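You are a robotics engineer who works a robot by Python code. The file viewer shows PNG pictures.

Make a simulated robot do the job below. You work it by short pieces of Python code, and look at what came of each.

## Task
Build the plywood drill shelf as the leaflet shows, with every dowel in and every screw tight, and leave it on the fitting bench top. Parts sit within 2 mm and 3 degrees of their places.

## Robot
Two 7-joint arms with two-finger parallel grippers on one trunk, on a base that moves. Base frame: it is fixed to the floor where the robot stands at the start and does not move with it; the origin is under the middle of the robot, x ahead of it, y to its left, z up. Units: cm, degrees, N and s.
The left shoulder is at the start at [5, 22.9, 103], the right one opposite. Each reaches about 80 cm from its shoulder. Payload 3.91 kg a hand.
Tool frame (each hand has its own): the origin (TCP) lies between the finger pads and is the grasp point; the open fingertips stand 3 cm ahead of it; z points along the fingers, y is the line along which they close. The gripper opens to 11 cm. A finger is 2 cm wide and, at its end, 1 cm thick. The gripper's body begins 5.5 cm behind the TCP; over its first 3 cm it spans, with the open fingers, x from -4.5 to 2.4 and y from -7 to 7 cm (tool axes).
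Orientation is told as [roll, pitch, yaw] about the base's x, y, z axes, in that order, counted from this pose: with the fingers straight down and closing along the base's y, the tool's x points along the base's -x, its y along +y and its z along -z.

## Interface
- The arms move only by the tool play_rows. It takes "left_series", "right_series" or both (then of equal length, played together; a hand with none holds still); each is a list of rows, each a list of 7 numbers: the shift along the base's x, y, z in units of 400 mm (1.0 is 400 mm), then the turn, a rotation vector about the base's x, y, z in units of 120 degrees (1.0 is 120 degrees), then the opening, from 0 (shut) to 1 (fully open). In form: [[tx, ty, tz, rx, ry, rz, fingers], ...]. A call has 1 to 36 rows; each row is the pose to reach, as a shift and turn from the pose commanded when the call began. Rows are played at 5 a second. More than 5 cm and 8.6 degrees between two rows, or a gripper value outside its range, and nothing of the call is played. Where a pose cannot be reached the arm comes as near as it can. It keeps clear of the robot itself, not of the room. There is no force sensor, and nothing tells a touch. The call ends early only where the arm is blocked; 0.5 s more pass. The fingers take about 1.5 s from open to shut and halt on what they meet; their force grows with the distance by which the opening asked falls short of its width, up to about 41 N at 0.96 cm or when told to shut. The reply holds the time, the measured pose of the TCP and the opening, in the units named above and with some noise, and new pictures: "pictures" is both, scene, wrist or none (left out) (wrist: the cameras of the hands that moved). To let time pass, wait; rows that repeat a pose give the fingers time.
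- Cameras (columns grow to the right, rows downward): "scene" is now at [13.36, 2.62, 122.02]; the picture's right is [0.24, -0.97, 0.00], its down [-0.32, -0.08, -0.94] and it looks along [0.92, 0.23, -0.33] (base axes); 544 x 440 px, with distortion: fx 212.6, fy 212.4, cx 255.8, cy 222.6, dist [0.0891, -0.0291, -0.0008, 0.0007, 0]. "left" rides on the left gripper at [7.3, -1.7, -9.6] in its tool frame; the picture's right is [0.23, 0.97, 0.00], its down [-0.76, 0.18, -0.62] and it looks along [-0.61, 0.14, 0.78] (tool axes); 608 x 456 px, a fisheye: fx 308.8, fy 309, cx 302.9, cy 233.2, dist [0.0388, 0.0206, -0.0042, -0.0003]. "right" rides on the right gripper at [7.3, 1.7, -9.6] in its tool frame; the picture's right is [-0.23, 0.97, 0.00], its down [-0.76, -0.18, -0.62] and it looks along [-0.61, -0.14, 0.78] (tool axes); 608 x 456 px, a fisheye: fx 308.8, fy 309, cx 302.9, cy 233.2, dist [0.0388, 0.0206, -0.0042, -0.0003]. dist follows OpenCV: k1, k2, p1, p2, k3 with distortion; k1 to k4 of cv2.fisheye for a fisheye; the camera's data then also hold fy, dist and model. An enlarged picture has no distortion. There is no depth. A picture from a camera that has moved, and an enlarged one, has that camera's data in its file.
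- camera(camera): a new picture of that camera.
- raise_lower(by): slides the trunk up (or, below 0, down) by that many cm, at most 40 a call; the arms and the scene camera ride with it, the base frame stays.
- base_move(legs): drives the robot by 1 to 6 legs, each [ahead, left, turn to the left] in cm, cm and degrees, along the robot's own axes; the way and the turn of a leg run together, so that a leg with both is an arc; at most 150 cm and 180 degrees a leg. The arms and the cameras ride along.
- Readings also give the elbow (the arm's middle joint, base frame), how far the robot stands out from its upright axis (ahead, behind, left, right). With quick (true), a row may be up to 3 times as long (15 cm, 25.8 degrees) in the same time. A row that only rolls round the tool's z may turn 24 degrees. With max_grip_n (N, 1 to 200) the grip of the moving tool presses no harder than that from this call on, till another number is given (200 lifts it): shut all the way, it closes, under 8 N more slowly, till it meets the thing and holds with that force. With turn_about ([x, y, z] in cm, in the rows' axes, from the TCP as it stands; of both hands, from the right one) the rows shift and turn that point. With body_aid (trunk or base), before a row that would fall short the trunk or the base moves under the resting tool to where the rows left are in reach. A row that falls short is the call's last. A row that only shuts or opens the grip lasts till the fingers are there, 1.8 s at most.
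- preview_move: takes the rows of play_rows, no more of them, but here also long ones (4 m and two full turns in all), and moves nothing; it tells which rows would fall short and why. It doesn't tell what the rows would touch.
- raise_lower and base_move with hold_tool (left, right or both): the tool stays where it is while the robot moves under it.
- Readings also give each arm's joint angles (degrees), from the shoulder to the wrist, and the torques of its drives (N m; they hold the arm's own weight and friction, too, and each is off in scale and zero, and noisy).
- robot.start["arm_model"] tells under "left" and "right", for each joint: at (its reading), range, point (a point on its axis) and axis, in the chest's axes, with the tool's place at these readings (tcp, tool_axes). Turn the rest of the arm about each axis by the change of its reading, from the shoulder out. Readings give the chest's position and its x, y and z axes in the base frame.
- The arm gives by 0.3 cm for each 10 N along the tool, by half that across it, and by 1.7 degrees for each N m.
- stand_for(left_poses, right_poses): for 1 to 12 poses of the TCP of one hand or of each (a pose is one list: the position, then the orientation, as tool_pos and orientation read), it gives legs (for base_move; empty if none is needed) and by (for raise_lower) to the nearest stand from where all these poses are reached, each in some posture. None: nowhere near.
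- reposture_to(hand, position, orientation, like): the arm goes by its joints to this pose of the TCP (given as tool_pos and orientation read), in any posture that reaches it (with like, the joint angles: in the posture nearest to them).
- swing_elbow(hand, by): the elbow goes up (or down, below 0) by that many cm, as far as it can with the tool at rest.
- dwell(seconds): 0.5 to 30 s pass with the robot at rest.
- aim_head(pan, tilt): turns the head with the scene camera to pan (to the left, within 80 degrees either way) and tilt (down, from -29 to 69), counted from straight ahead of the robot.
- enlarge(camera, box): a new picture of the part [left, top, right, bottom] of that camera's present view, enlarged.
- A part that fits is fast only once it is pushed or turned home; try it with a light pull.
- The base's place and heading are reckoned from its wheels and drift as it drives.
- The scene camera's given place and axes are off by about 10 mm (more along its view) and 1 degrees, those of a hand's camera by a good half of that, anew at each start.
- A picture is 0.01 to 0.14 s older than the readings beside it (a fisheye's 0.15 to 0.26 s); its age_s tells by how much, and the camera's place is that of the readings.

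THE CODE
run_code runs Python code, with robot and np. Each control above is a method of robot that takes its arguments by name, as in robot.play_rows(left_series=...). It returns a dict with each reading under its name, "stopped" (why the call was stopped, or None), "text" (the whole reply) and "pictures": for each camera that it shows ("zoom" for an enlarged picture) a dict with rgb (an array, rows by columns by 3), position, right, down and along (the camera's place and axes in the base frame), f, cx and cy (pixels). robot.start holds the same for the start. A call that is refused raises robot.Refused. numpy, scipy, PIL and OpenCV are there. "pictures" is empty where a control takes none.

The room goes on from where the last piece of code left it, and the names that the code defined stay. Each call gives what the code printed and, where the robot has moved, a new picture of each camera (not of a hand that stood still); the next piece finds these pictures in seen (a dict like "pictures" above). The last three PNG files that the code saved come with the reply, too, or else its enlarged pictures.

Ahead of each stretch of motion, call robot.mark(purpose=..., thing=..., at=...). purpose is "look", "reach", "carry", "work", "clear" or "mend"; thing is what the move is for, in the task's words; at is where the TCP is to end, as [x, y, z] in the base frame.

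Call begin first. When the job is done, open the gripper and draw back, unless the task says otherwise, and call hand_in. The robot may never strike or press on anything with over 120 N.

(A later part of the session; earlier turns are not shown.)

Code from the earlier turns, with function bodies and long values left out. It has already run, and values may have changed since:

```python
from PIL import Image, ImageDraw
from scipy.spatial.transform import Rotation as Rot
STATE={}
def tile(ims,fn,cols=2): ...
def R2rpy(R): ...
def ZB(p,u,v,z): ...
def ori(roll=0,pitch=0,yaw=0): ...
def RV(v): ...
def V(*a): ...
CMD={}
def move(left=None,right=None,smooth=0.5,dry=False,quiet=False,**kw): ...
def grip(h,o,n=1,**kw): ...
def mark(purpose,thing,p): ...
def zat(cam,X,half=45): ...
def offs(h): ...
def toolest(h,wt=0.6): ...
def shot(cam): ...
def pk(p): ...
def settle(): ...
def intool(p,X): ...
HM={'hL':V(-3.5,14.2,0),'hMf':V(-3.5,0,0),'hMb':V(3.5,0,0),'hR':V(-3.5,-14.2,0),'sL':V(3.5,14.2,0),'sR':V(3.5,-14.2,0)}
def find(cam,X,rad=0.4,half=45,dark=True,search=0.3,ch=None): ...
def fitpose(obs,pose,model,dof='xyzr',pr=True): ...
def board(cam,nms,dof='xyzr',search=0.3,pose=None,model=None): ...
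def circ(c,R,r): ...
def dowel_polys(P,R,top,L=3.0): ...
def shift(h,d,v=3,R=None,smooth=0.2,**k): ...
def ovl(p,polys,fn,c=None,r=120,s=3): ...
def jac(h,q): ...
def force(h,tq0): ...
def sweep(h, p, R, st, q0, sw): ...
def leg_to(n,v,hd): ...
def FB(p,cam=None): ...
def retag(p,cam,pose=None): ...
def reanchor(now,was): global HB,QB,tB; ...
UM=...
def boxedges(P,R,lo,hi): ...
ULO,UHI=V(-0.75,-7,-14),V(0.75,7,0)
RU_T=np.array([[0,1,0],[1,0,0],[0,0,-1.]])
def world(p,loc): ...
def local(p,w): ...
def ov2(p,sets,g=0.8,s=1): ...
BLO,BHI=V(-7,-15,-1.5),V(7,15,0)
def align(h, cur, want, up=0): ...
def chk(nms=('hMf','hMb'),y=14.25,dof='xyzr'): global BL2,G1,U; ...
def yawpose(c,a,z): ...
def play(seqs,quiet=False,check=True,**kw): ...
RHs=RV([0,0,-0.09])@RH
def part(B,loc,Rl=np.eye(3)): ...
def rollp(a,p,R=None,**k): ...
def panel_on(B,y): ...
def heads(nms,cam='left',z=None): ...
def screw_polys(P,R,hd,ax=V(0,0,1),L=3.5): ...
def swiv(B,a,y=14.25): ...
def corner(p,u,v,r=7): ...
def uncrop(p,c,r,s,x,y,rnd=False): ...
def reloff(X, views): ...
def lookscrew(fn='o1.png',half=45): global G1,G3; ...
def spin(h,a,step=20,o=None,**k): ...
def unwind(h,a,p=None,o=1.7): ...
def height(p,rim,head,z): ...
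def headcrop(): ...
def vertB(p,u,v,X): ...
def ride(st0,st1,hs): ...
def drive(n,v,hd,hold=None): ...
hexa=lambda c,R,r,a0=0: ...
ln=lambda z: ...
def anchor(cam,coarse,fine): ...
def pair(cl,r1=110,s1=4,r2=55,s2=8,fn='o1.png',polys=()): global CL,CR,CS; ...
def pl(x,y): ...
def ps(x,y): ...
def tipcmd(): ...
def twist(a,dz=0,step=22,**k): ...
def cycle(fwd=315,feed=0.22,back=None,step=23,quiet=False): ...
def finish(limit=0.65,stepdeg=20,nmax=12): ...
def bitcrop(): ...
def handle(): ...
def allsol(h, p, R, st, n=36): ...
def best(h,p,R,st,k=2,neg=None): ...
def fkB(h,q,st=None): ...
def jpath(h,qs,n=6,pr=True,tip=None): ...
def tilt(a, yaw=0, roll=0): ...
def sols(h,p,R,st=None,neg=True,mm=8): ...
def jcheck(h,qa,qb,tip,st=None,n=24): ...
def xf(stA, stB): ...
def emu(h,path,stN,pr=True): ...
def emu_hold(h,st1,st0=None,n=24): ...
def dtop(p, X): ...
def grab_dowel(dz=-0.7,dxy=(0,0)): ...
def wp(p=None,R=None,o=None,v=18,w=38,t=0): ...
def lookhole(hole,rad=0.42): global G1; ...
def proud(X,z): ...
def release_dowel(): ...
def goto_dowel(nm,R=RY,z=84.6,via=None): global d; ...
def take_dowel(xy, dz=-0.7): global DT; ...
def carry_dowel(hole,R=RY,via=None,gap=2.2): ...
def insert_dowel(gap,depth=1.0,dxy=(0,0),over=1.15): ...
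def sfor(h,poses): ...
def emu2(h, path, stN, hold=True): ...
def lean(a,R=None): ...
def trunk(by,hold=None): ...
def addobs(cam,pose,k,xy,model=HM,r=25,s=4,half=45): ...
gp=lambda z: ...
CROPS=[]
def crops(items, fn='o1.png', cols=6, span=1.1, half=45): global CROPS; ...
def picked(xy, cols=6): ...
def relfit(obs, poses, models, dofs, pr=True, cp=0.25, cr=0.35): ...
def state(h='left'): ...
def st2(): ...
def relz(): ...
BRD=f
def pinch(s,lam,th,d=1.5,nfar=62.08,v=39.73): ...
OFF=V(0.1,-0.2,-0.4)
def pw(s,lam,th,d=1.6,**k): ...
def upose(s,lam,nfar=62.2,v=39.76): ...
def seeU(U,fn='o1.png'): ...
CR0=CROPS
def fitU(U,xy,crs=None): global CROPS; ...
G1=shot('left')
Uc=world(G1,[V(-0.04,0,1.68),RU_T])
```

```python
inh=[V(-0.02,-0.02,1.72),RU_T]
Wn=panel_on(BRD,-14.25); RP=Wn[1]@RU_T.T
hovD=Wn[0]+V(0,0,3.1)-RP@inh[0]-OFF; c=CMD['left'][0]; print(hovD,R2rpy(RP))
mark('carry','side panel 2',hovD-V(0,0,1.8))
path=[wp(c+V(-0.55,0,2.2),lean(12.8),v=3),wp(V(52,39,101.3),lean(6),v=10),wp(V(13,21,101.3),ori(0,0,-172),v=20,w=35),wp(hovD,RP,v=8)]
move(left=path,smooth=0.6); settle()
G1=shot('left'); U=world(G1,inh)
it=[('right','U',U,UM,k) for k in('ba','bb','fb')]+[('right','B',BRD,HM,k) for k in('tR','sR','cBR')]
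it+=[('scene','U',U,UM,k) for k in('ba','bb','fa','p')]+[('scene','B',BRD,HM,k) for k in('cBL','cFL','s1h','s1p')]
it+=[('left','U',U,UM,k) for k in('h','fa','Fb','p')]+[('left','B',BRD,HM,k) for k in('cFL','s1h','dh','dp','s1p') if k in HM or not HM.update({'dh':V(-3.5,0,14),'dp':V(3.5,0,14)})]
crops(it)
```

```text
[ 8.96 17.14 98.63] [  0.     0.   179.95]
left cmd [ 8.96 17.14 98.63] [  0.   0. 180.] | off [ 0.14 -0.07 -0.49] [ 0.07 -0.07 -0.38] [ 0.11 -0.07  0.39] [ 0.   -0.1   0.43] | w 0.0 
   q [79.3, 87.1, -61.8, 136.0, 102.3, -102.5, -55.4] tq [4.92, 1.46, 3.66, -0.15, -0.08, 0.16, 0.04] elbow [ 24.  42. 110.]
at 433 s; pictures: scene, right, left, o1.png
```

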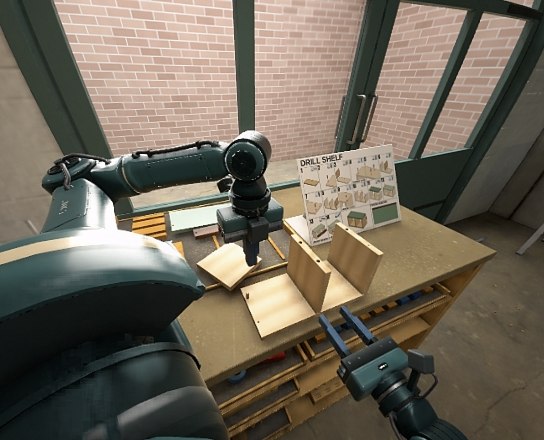

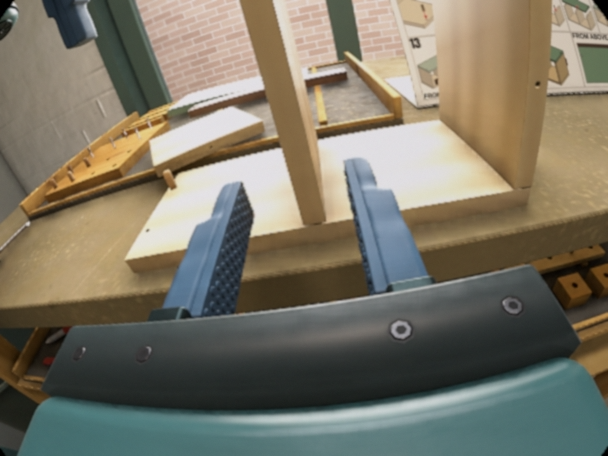

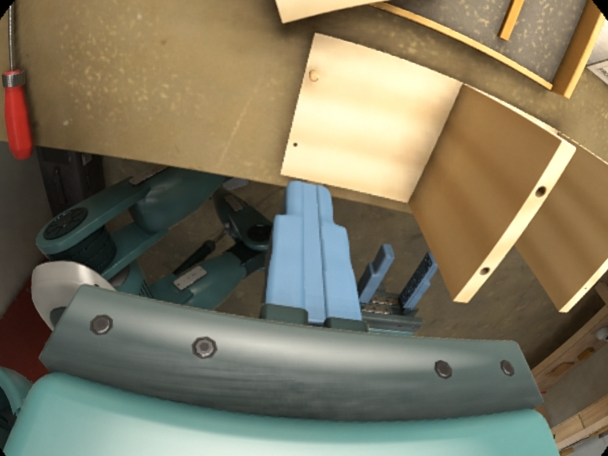

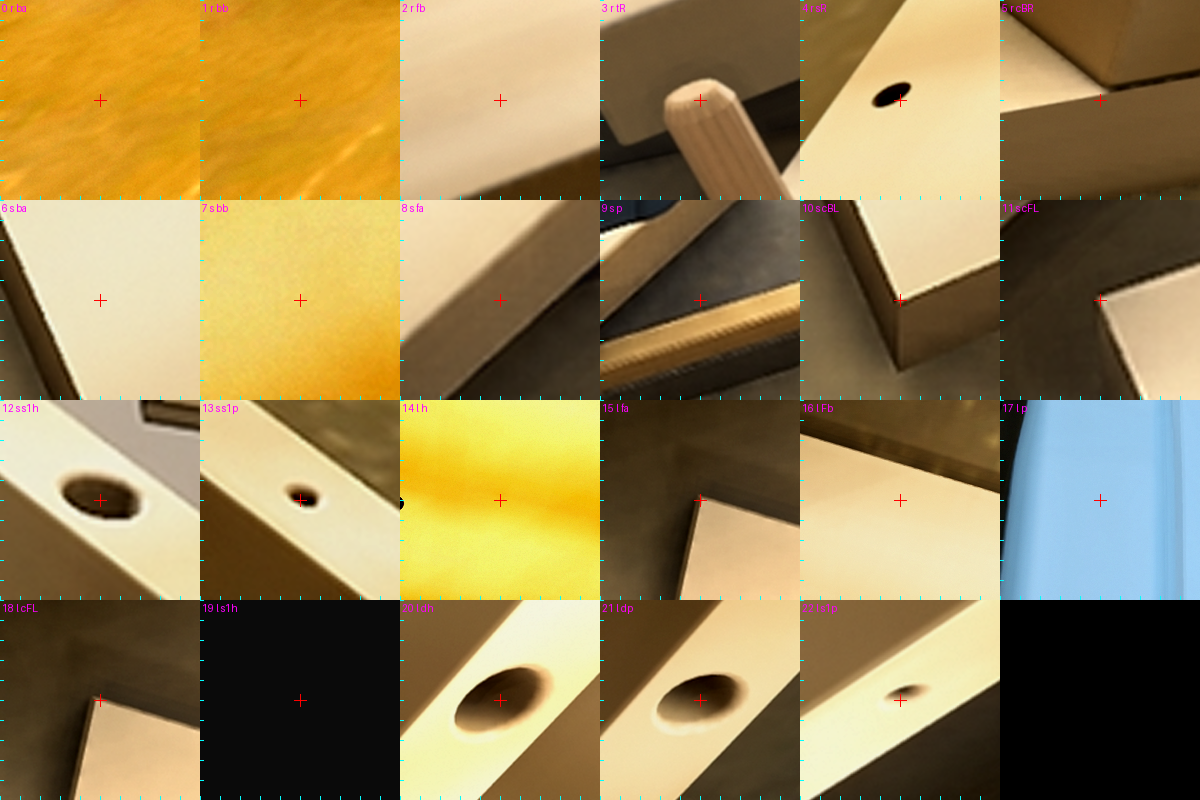

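```python
G3=zat('scene',V(25,18,81),55); G2=zat('right',V(24,18,81),75); tile([G3,G2],'o1.png')
G4=zat('right',V(32,39,81),70); G1=zat('left',V(20,18,81),90); tile([G4,G1],'o2.png')
```

```text
at 433 s; pictures: o1.png, o2.png
```

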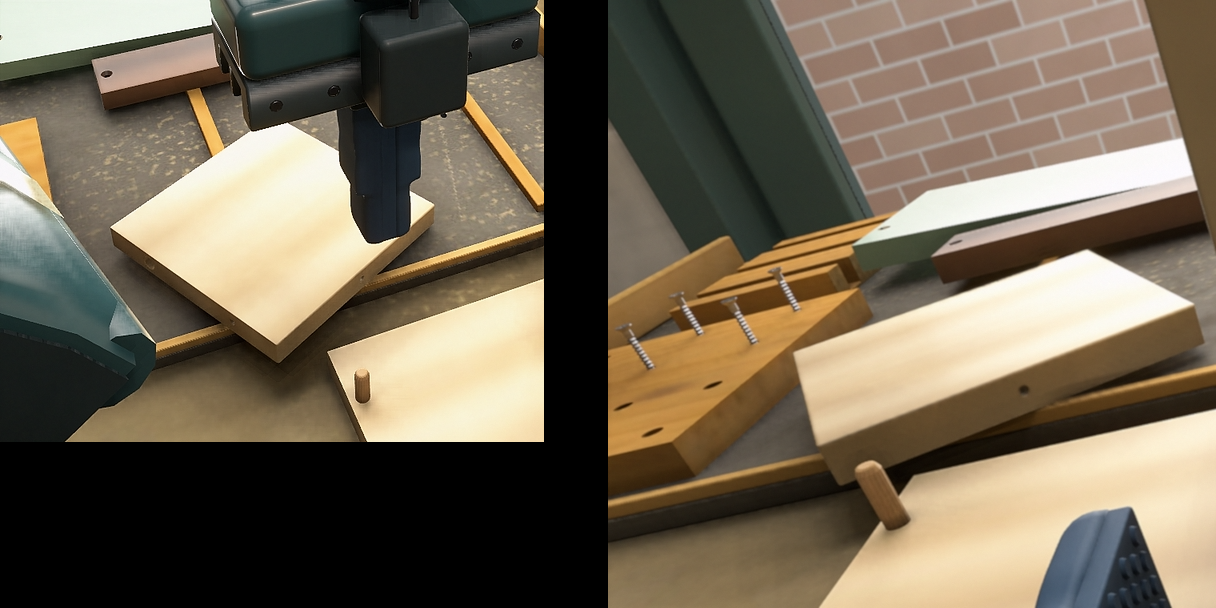

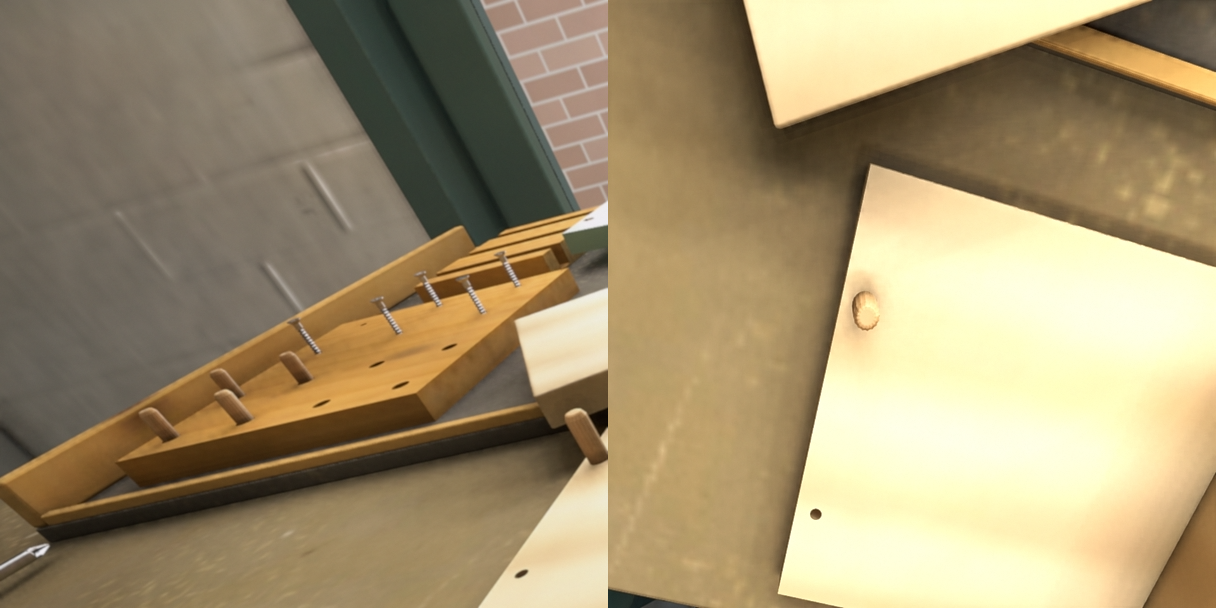

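```python
ob=[(G3,'scene','U','ba',279,347),(G3,'scene','U','bb',278,363),(G3,'scene','U','fa',111,226),(G3,'scene','U','Ba',434,203),
    (G2,'right','U','ba',818-608,447),(G2,'right','U','fa',793-608,353),(G2,'right','U','Fa',1088-608,250),(G2,'right','U','Ba',1196-608,303),(G1,'left','U','ba',778-608,128)]
U0=[V(30,12.7,80.25),np.array([[0,0,-1],[0.8,0.6,0],[0.6,-0.8,0]]).T]
UF=relfit(ob,{'U':U0},{'U':UM},{'U':'xyzabr'},cp=0.12,cr=0.2)['U']
for k in('ba','bb','fa','fb','Fa','Fb','Ba','Bb'): print(k,UF[0]+UF[1]@UM[k])
print('centre',UF[0]+UF[1]@V(0,0,-7),'front',UF[1][:,1],np.degrees(np.arctan2(UF[1][1,1],UF[1][0,1])))
Ga=zat('scene',UF[0]+UF[1]@V(0,0,-14),22); Image.fromarray(Ga['rgb']).resize((1088,884),Image.BICUBIC).save('o1.png')
# the tray's front wall and the block's corner
for u,v in((200,338),(480,242)): print('wall',[ZB(G3,u,v,z).round(2) for z in(79.3,79.5,79.7)])
```

```text
U [29.05 11.47 80.14] [136.74  89.16  75.48]
{'left': array([ 0.03,  0.02,  0.  ,  0.02, -0.03, -0.  ]), 'right': array([-0.03, -0.03,  0.16,  0.23,  0.19,  0.03]), 'scene': array([ 0.01,  0.01, -0.16, -0.01, -0.13, -0.02])}
[('sba', (-0.7, -1.1)), ('sbb', (0.7, 0.1)), ('sfa', (-0.6, 0.4)), ('sBa', (0.6, 0.4)), ('rba', (0.1, 0.2)), ('rfa', (0.2, 0.0)), ('rFa', (-0.2, -0.4)), ('rBa', (-0.1, 0.2)), ('lba', (0.0, 0.0))]
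ba [16.18 20.37 80.97]
bb [16.19 20.39 79.47]
fa [28.46 27.1  81.11]
fb [28.46 27.12 79.61]
Fa [35.19 14.82 80.96]
Fb [35.19 14.84 79.46]
Ba [22.91  8.09 80.82]
Bb [22.92  8.11 79.32]
centre [25.69 17.61 80.22] front [0.88 0.48 0.01] 28.738153861206825
wall [array([19.75, 23.92, 79.3 ]), array([19.58, 23.94, 79.5 ]), array([19.41, 23.96, 79.7 ])]
wall [array([20.26,  6.25, 79.3 ]), array([20.09,  6.35, 79.5 ]), array([19.92,  6.44, 79.7 ])]
at 433 s; pictures: o1.png
```

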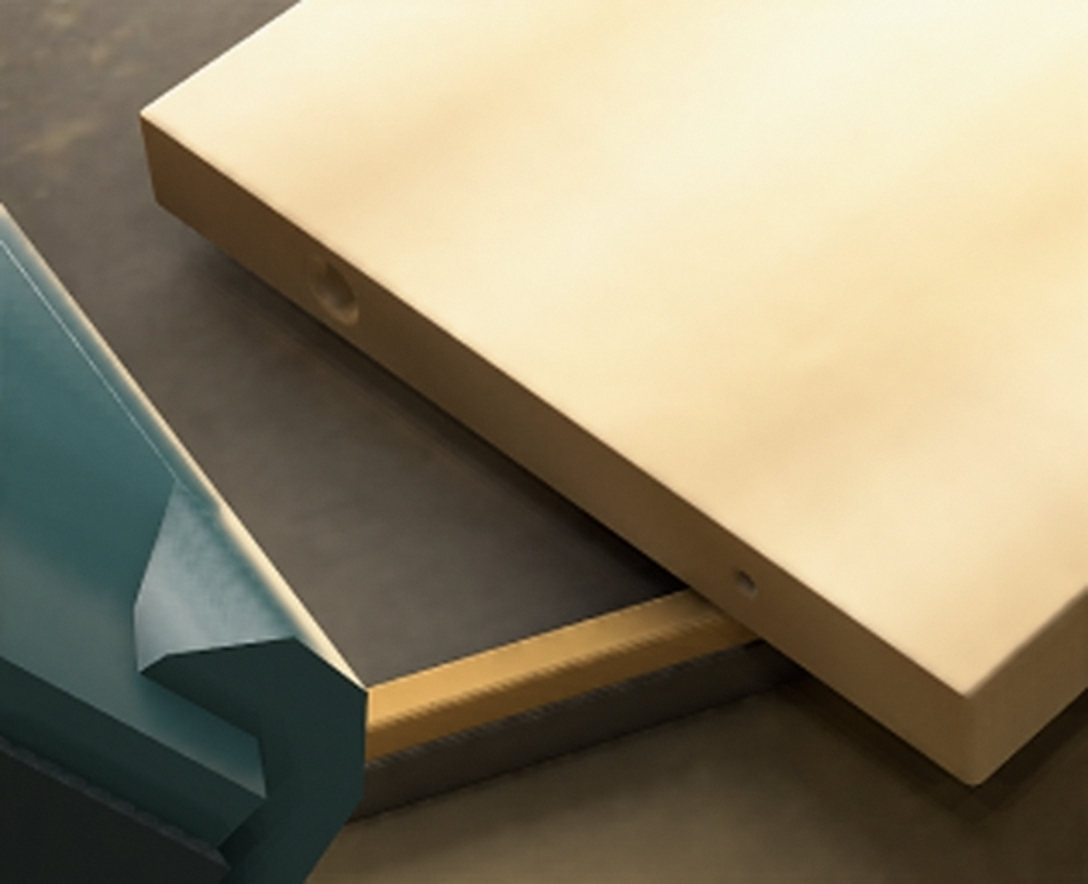

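```python
def ofs(h): a,b,a2,b2=offs(h); return (a+a2)/2
oR=ofs('right'); print(oR,ofs('left'))
gD=BRD[0]+BRD[1]@V(1.75,0,4.05); print(gD)
mark('mend','shelf, moved aside',V(6.55,-7.5,83.5))
move(right=[wp(V(0,gD[1],83.7)-oR,RHs,v=14),wp(gD-oR,v=10)],quiet=True); grip('right',0,max_grip_n=200,quiet=True); settle()
G2=shot('right'); inR=local(G2,BRD); print(inR[0],STATE['right_width'])
c=CMD['right'][0].copy()
move(right=[wp(c+V(0,0,1.2),v=4),wp(c+V(-0.7,-10.2,1.2),v=10),wp(c+V(-0.7,-10.2,-0.05),v=3)],smooth=0.4); settle()
BRD=world(shot('right'),inR); BRD=[V(BRD[0][0],BRD[0][1],79.41),RV([0,0,Rot.from_matrix(BRD[1]).as_euler('xyz',degrees=True)[2]])]; print(BRD[0])
ov2(shot('scene'),[(boxedges(*BRD,BLO,BHI),'cyan'),(boxedges(*UF,ULO,UHI),'red')],s=2).save('o1.png')
```

```text
[ 0.19 -0.14 -0.27] [ 0.12 -0.06 -0.43]
[ 7.28  2.71 83.46]
[-4.12 -0.01  1.8 ] 1.45
right cmd [ 6.38 -7.35 83.68] [-179.9   90.     0. ] | off [-0.01 -0.16 -0.02] [ 0.11 -0.31 -0.04] [ 0.25  0.3  -0.23] [ 0.17  0.25 -0.23] | w 1.45 
   q [66.5, -5.5, -107.9, 52.5, -122.1, -27.3, 19.4] tq [20.14, -2.35, 9.54, 2.58, 0.33, -2.54, -0.2] elbow [-38.  -1.  97.]
[ 8.2  -7.45 79.41]
at 440 s; pictures: scene, right, o1.png
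```

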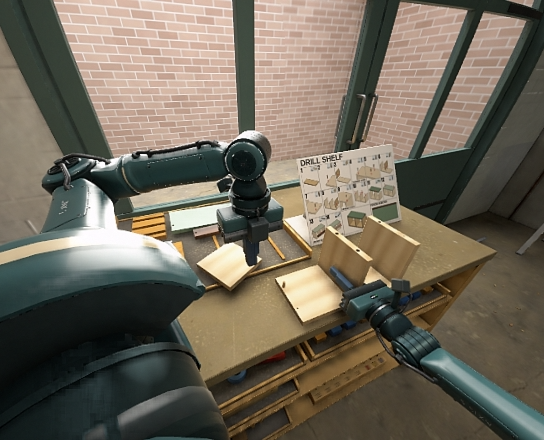

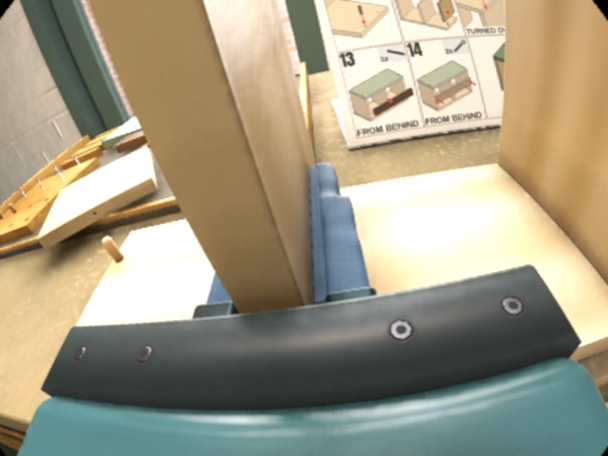

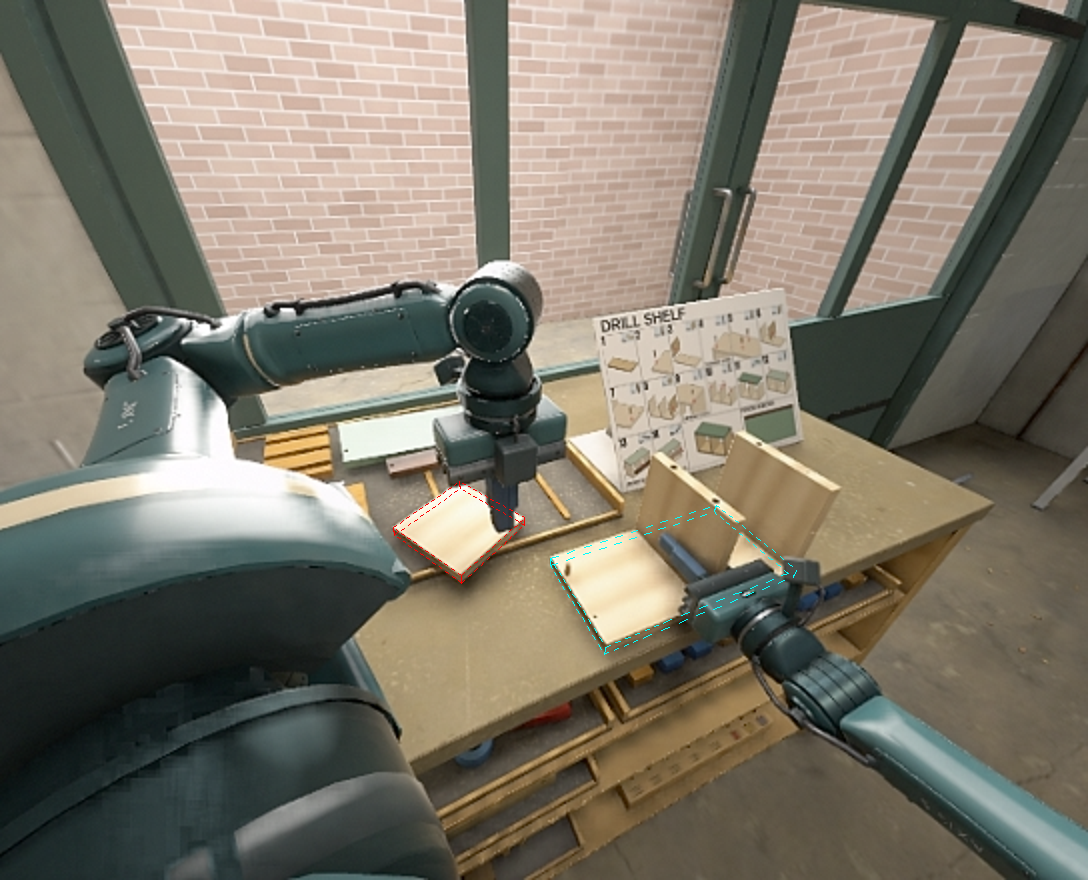

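```python
shift('right',[0,0,-0.25],v=2,quiet=True); print(STATE['right_joint torques'])
grip('right',4.5,quiet=True)
cen=UF[0]+UF[1]@V(0,0,-7); Fa=UF[0]+UF[1]@V(0,7,0); dg=(cen-Fa); dg[2]=0; dg/=np.linalg.norm(dg); yawV=np.degrees(np.arctan2(dg[1],dg[0])); print(yawV)
RVg=ori(0,0,yawV); pV=Fa+dg*3.6; pV[2]=83.0; oL=ofs('left')
mark('mend','side panel 2',pV)
c=CMD['right'][0].copy()
move(left=[wp(V(20,16.5,94),ori(0,0,170),o=8,v=20),wp(pV+V(0,0,3.2)-oL,RVg,o=11,v=18)],right=[wp(V(1,c[1],83.8),v=10),wp(V(-5.5,c[1],84.5),v=10)]); settle()
crops([('left','U',UF,UM,k) for k in('Fa','fa','Ba','ba')],'o2.png')
ov2(shot('left'),[(boxedges(*UF,ULO,UHI),'red')]).save('o1.png'); print(toolest('left')[0])
```

```text
[18.9, -1.87, 7.77, 2.04, 0.23, -2.13, 0.05]
163.74138676283673
left cmd [31.63 15.93 86.7 ] [  0.    0.  163.7] | off [ 0.28 -0.21 -0.45] [ 0.17 -0.14 -0.43] [ 0.04 -0.03 -0.01] [0.   0.   0.04] | w 10.99 
   q [64.0, 91.1, -72.7, 94.3, 89.8, -81.4, -118.8] tq [6.52, 4.69, 5.34, 0.49, -0.11, 0.06, 0.09] elbow [ 23.  44. 110.]
right cmd [-5.5  -7.35 84.5 ] [-179.9   90.     0. ] | off [ 0.11 -0.11 -0.2 ] [ 0.1  -0.23 -0.12] [-0.15  0.03 -0.24] [-0.08  0.06 -0.33] | w 4.51 
   q [65.5, 19.0, -103.7, 81.6, -120.9, -23.7, 8.4] tq [15.87, 1.2, 6.99, 2.44, 0.04, -1.16, 0.14] elbow [-51.  -3.  97.]
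[31.83 15.74 86.3 ]
at 446 s; pictures: scene, right, left, o2.png, o1.png
```

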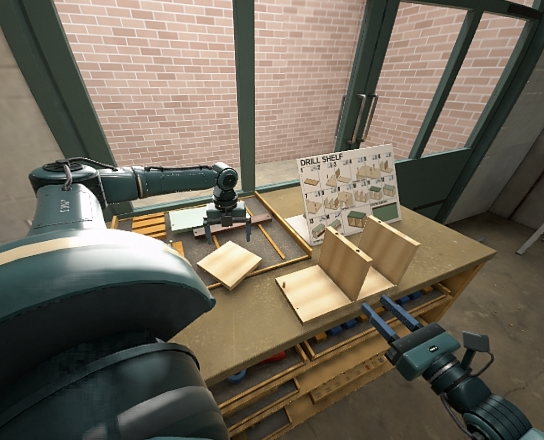

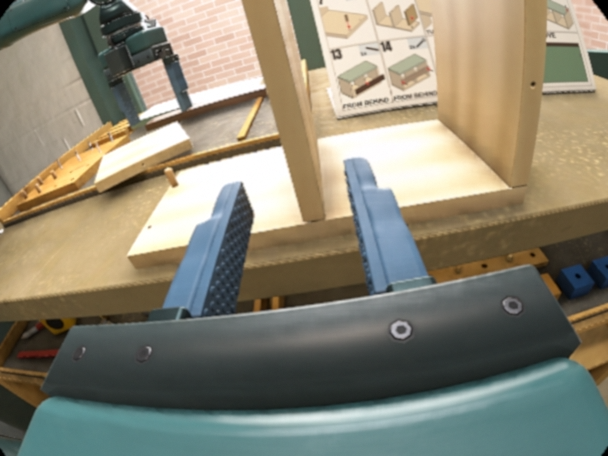

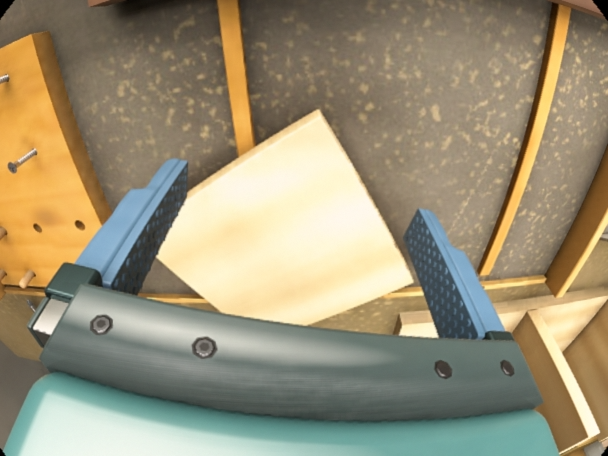

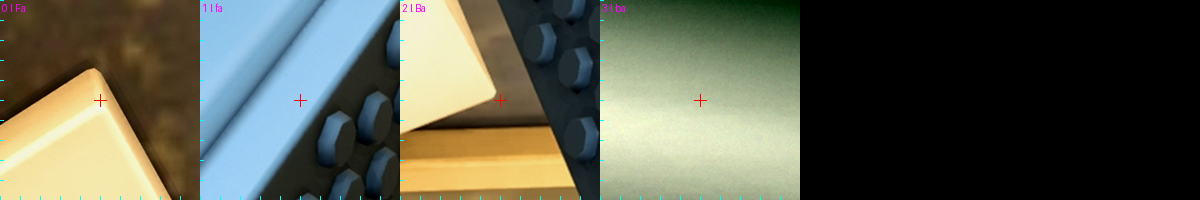

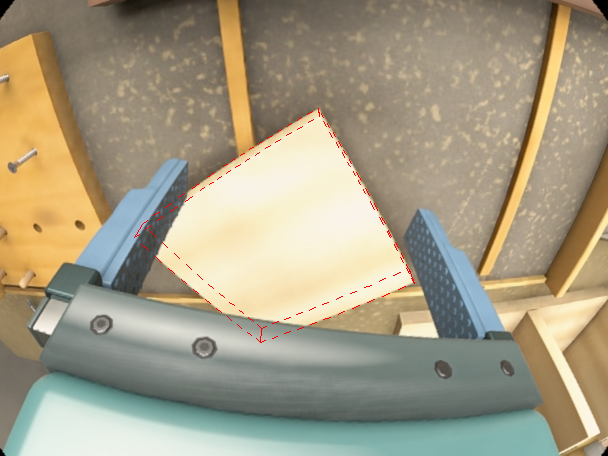

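```python
oL=ofs('left'); A=lambda *a: V(*a)-oL
mark('mend','side panel 2',V(7,19.5,81.6))
move(left=[wp(A(31.7,15.83,83.0),v=7),wp(A(30.4,16.2,83.0),v=3),wp(A(16.9,18.1,83.0),v=6),wp(A(15.5,18.3,81.65),v=3.5),wp(A(10,19.1,81.65),v=6)],smooth=0.3); settle()
P,R=toolest('left'); UG=[UF[0]+(P-V(30.87,16.08,0))*V(1,1,0),U0[1]]; UG=[V(UG[0][0],UG[0][1],78.65),RV([0,0,28.7-36.87])@U0[1]]
tile([ov2(shot('left'),[(boxedges(*UG,ULO,UHI),'red')]),ov2(zat('scene',V(5,20,79),70),[(boxedges(*UG,ULO,UHI),'red')])],'o1.png')
```

```text
left cmd [ 9.8  19.3  82.05] [  0.    0.  163.7] | off [ 0.12 -0.   -0.39] [ 0.07 -0.06 -0.25] [-0.07 -0.12  0.14] [-0.06 -0.19  0.14] | w 11.0 
   q [56.1, 92.0, -78.3, 137.2, 73.9, -74.4, -74.5] tq [3.67, 3.99, 3.59, 1.56, 0.17, 0.16, 0.07] elbow [ 23.  45. 109.]
at 452 s; pictures: scene, left, o1.png
```

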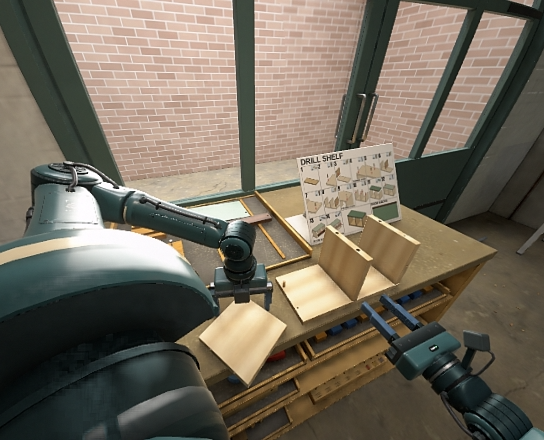

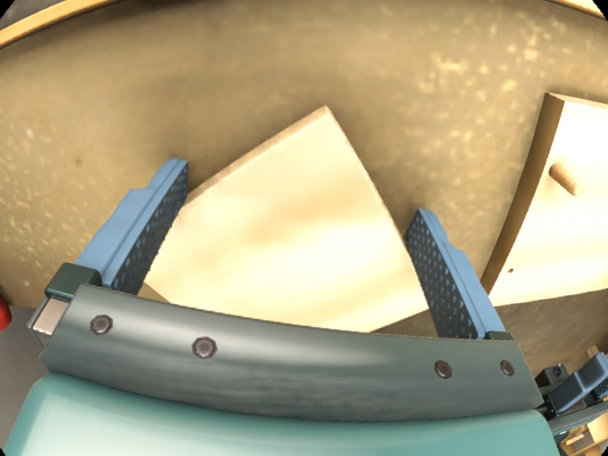

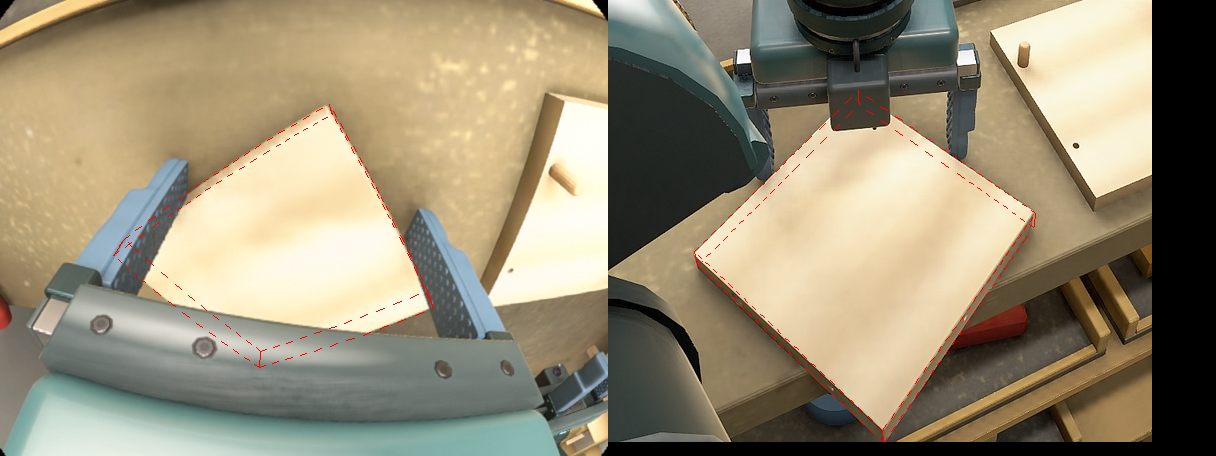

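```python
oL=ofs('left')
move(left=[wp(A(7.15,19.5,81.65),v=3.5)],smooth=0.3,quiet=True); settle()
P,R=toolest('left'); UG=[V(*(UF[0]+(P-V(30.87,16.08,0)))[:2],78.65),UG[1]]; print('centre',UG[0]+UG[1]@V(0,0,-7))
ef=UG[1][:,1]; et=UG[1][:,2]; RF=np.stack([et,np.cross(ef,et),ef],1)
edge=UG[0]+UG[1]@V(0,-7,-14+4.2); pre=edge-ef*4.5; oR=ofs('right')
pathL=[wp(CMD['left'][0]+V(0.7,-0.1,0.8),v=5),wp(CMD['left'][0]+V(1.5,-0.2,4),v=12),wp(V(21,14,99),ori(0,0,178),o=3.4,v=16)]
pathR=[wp(),wp(V(-8,-3,83.5),v=14),wp(pre-oR,RF,v=18)]
move(left=pathL,right=pathR,dry=True); print(pre,R2rpy(RF))
mark('mend','side panel 2',edge+ef*2)
move(left=pathL,right=pathR); settle()
crops([('right','U',UG,UM,k) for k in('Ba','Bb','ba','bb')]+[('scene','U',UG,UM,k) for k in('Ba','Fa','fa','ba')],'o2.png',4)
tile([ov2(shot('right'),[(boxedges(*UG,ULO,UHI),'red')]),ov2(zat('scene',V(-2,20,79),70),[(boxedges(*UG,ULO,UHI),'red')])],'o1.png')
```

```text
centre [ 1.91 20.97 78.65]
18 rows: every row is in reach
[-9.53 17.9  78.65] [-90.    0.  118.7]
left cmd [21. 14. 99.] [  0.   0. 178.] | off [ 0.14 -0.08 -0.29] [ 0.16 -0.22 -0.31] [0.21 0.06 0.08] [ 0.2   0.09 -0.12] | w 3.39 
   q [71.7, 87.8, -55.8, 112.1, 95.6, -105.1, -83.0] tq [6.8, 2.43, 5.03, 0.45, -0.05, 0.01, 0.01] elbow [ 24.  42. 110.]
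right cmd [-9.66 18.07 78.84] [-90.    0.  118.7] | off [ 0.16  0.03 -0.12] [ 0.22 -0.24 -0.25] [ 0.26  0.17 -0.26] [ 0.31  0.06 -0.22] | w 4.51 
   q [68.7, 9.0, -130.9, 99.0, -112.7, -36.6, 80.9] tq [11.87, 0.57, 6.44, 3.6, 0.04, -0.96, 0.03] elbow [-46.  -4.  97.]
at 458 s; pictures: scene, right, left, o2.png, o1.png
```

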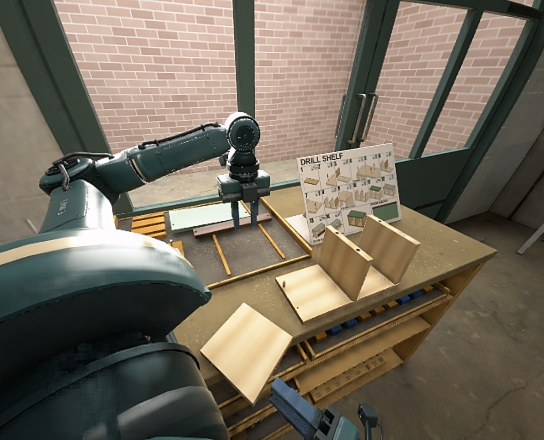

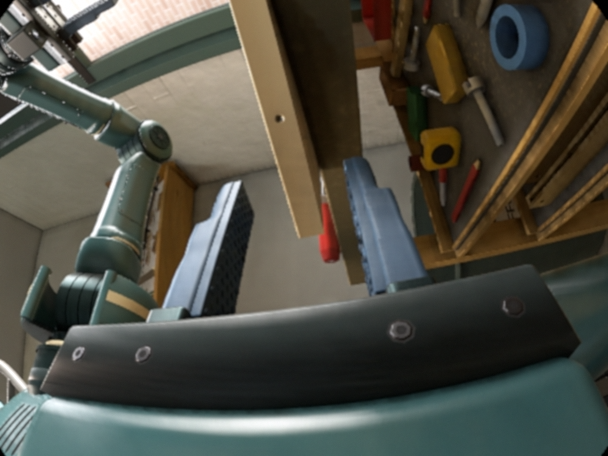

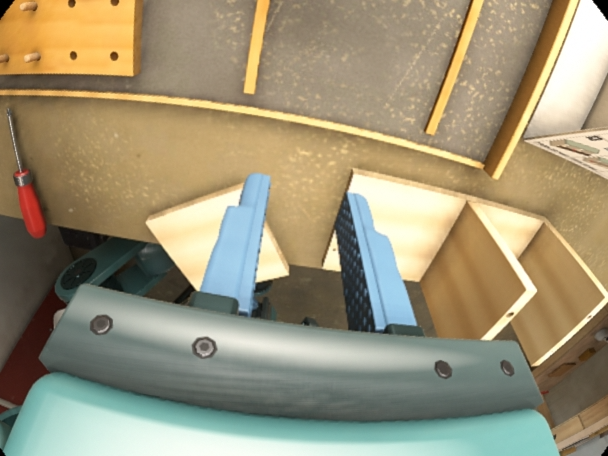

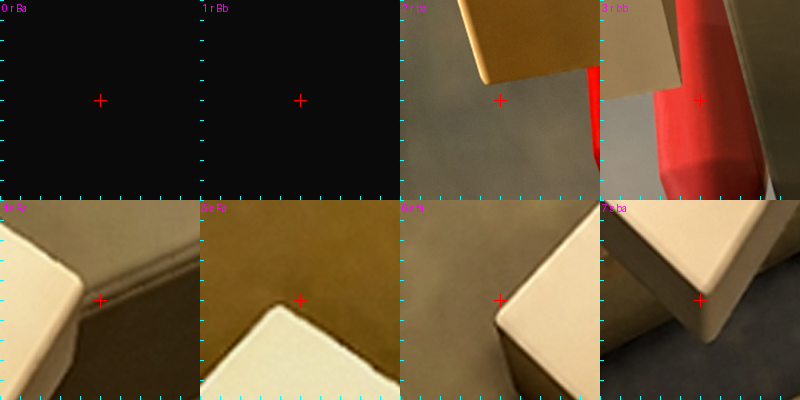

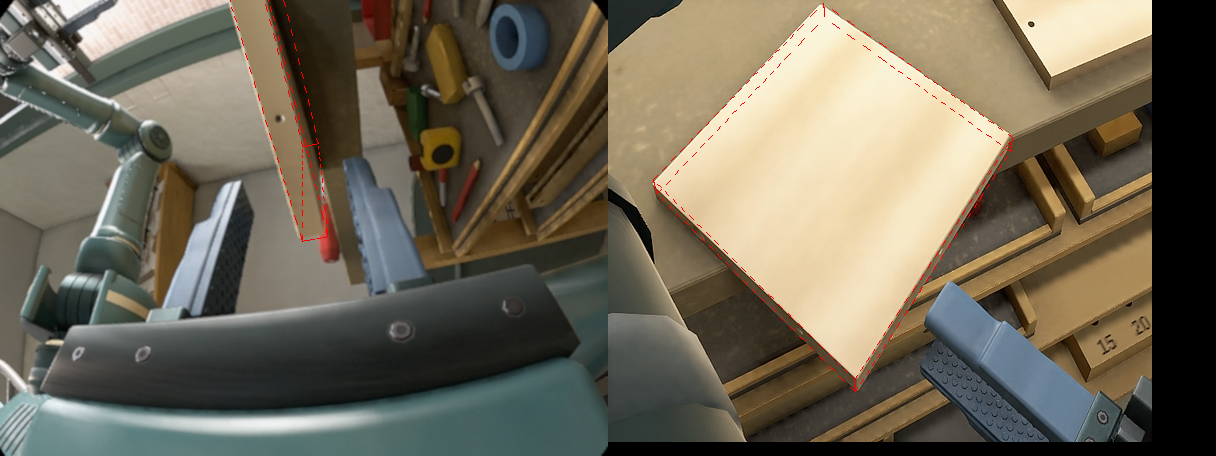

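```python
c=CMD['right'][0].copy()
move(right=[wp(c+ef*6.5+V(0,0,0.15),v=6)],smooth=0.3,quiet=True); grip('right',0,max_grip_n=200); settle()
G2=shot('right'); Lr=local(G2,UG); print(Lr[0])
RU_R=np.stack([V(0,1,0),V(0,0,1),V(1,0,0)],1); inU=[V(Lr[0][0]+0.1,0,Lr[0][2]),RU_R]; print(np.round(Lr[1],2))
f,obs,ims=board('scene',['sR'],dof='xy',search=0.4); BRD=f
Wn=panel_on(BRD,-14.25); RR_=Wn[1]@RU_R.T; oR=ofs('right'); hovR=Wn[0]+V(0,0,3.1)-RR_@inU[0]-oR; print(hovR,R2rpy(RR_))
c=CMD['right'][0].copy(); Rm=RV([0,0,16])@RV([45,0,0])@RHs
mark('mend','side panel 2',hovR-V(0,0,2))
move(right=[wp(c+V(0,0,2),v=5),wp(V(-0.5,17.5,85),Rm,v=12,w=35),wp(hovR+V(0,3,0.3),RR_,v=12,w=35),wp(hovR,v=7)],smooth=0.5); settle()
G2=shot('right'); U=world(G2,inU)
it=[('scene','U',U,UM,k) for k in('fa','Fa','Ba','Bb','h','p')]+[('scene','B',BRD,HM,k) for k in('hR','sR','cFL','dh','dp','s1p')]
it+=[('left','U',U,UM,k) for k in('h','p','fa','fb')]+[('left','B',BRD,HM,k) for k in('cFL','dh')]
UM['rp']=V(0,-7,-7); it+=[('right','U',U,UM,k) for k in('rp',)]+[('right','B',BRD,HM,k) for k in('s1p',)][:0]
crops(it)
```

```text
right cmd [-3.96 21.19 78.99] [-90.    0.  118.7] | off [ 0.18 -0.17 -0.33] [ 0.14 -0.34 -0.23] [0.17 0.1  0.18] [0.26 0.14 0.28] | w 1.49 
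   q [64.7, -0.1, -126.5, 92.0, -109.1, -32.1, 79.6] tq [11.47, -0.81, 6.92, 3.66, 0.05, -1.04, 0.08] elbow [-42.  -2.  95.]
[9.73 0.02 4.98]
[[ 0.  0.  1.]
 [ 1. -0. -0.]
 [ 0.  1. -0.]]
fit [ 8.32 -7.58 79.41] [  0.     0.   179.68] res mm [-0. -0.]
[ 3.25  6.94 86.96] [-179.68   90.      0.  ]
right cmd [ 3.25  6.94 86.96] [-179.7   90.     0. ] | off [ 0.03 -0.16 -0.25] [ 0.21 -0.43 -0.24] [ 0.1  -0.09 -0.13] [ 0.18 -0.09 -0.1 ] | w 1.48 
   q [71.1, 0.4, -114.1, 90.7, -60.6, -33.2, -45.2] tq [13.98, 0.04, 8.41, 2.91, -0.53, -1.07, 0.1] elbow [-41.  -3.  99.]
at 466 s; pictures: scene, right, o1.png
```

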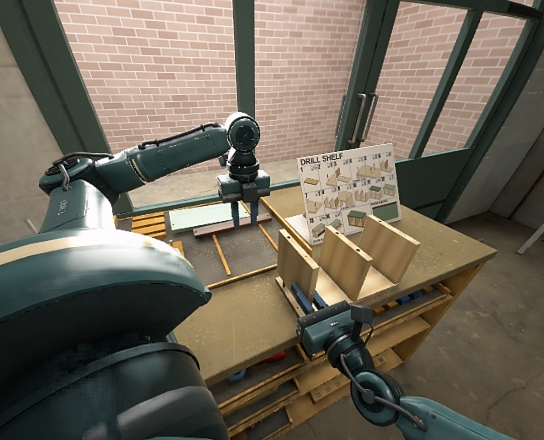

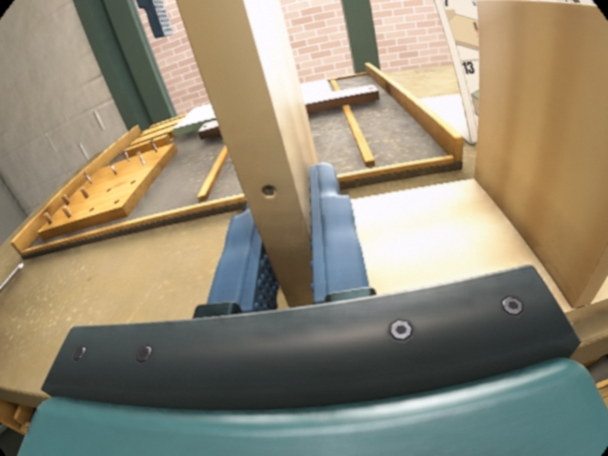

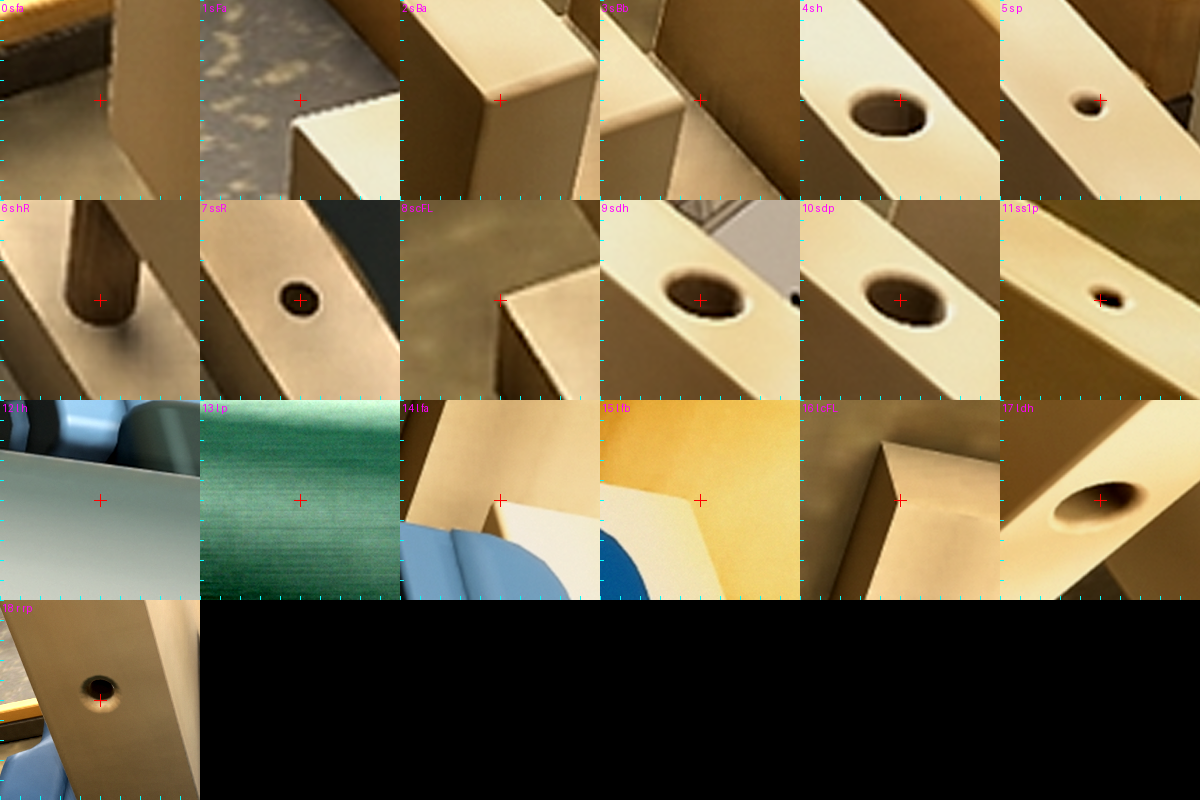

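```python
ob=picked({0:(108,137),1:(294,120),2:(485,99),3:(686,103),4:(889,113),5:(1088,104),6:(102,298),7:(300,299),8:(501,295),9:(705,296),10:(905,299),11:(1106,298),14:(495,501),15:(692,499),16:(898,499),17:(1099,505),18:(100,694)})
PP=relfit(ob,{'U':U,'B':BRD},{'U':UM,'B':HM},{'U':'xyzabr','B':'xyr'},cp=0.15,cr=0.25)
Wn=panel_on(PP['B'],-14.25)
for y in(3.5,-3.5): print('hole minus dowel top',PP['U'][0]+PP['U'][1]@V(0,y,-14)-(Wn[0]+Wn[1]@V(0,y,-12)))
print(Rot.from_matrix(PP['U'][1]@Wn[1].T).as_rotvec(degrees=True)); print('in hand',local(G2,PP['U']))
```

```text
U [ 8.44  6.64 96.3 ] [ -1.29  -0.08 -90.94]
B [ 8.29 -7.62 79.41] [  0.     0.   179.64]
{'left': array([ 0.01,  0.02,  0.06,  0.02, -0.06, -0.09]), 'right': array([ 0.08, -0.07,  0.12, -0.  , -0.06, -0.03]), 'scene': array([-0.1 ,  0.05,  0.05,  0.01, -0.08,  0.02])}
[('sfa', (0.3, -0.3)), ('sFa', (-0.1, 0.0)), ('sBa', (0.0, 0.1)), ('sBb', (-0.0, -0.3)), ('sh', (0.2, 0.2)), ('sp', (-0.1, 0.1)), ('shR', (-0.2, -0.0)), ('ssR', (0.1, 0.0)), ('scFL', (-0.1, 0.2)), ('sdh', (-0.1, 0.1)), ('sdp', (-0.1, -0.1)), ('ss1p', (0.1, 0.0)), ('lfa', (-0.2, -0.2)), ('lfb', (-0.1, 0.1)), ('lcFL', (0.3, 0.2)), ('ldh', (0.0, -0.1)), ('rrp', (-0.0, 0.1))]
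hole minus dowel top [-0.26 -0.05  0.81]
hole minus dowel top [-0.26  0.02  0.97]
[-0.07  1.29 -0.58]
in hand [array([ 9.59, -0.03,  5.09]), array([[ 0.  , -0.02,  1.  ],
       [ 1.  ,  0.01, -0.  ],
       [-0.01,  1.  ,  0.02]])]
at 466 s; pictures: none, as the robot has not moved
```

```python
BRD=PP['B']; inU=local(G2,PP['U'])
p1,R1=align('right',PP['U'],Wn,2.55); p2,_=align('right',PP['U'],Wn,1.35)
RP=Wn[1]@RU_T.T; topH=Wn[0]+Wn[1]@V(0,3.5,0); oL=ofs('left')
tq0=np.array(STATE['right_joint torques']); z0=toolest('right')[0][2]
mark('mend','side panel 2',p2)
move(right=[wp(p1,R1,v=2,w=4),wp(p2,v=1.5)],left=[wp(V(topH[0]+3,topH[1]+2,100.5)-oL,RP,v=12),wp(V(topH[0],topH[1],99.3)-oL,v=8)],smooth=0.3,quiet=True); settle(); state('right')
U=[Wn[0]+V(0,0,1.55),Wn[1]]
it=[('scene','U',U,UM,k) for k in('fa','Fa','Ba','Bb','h','p')]+[('scene','B',BRD,HM,k) for k in('hR','sR','cFL','dh','dp','s1p')]
it+=[('left','U',U,UM,k) for k in('h','Fa','fa','Fb')]+[('left','B',BRD,HM,k) for k in('cFL','dh')]
crops(it)
```

```text
F [ 3.   2.3 -5.7] M [ 0.04 -0.18 -0.11] hand down 1.56 off [-0.02 -0.21 -0.17] [-0.1 -0.2 -0.4] w 1.48
at 469 s; pictures: scene, right, left, o1.png
```

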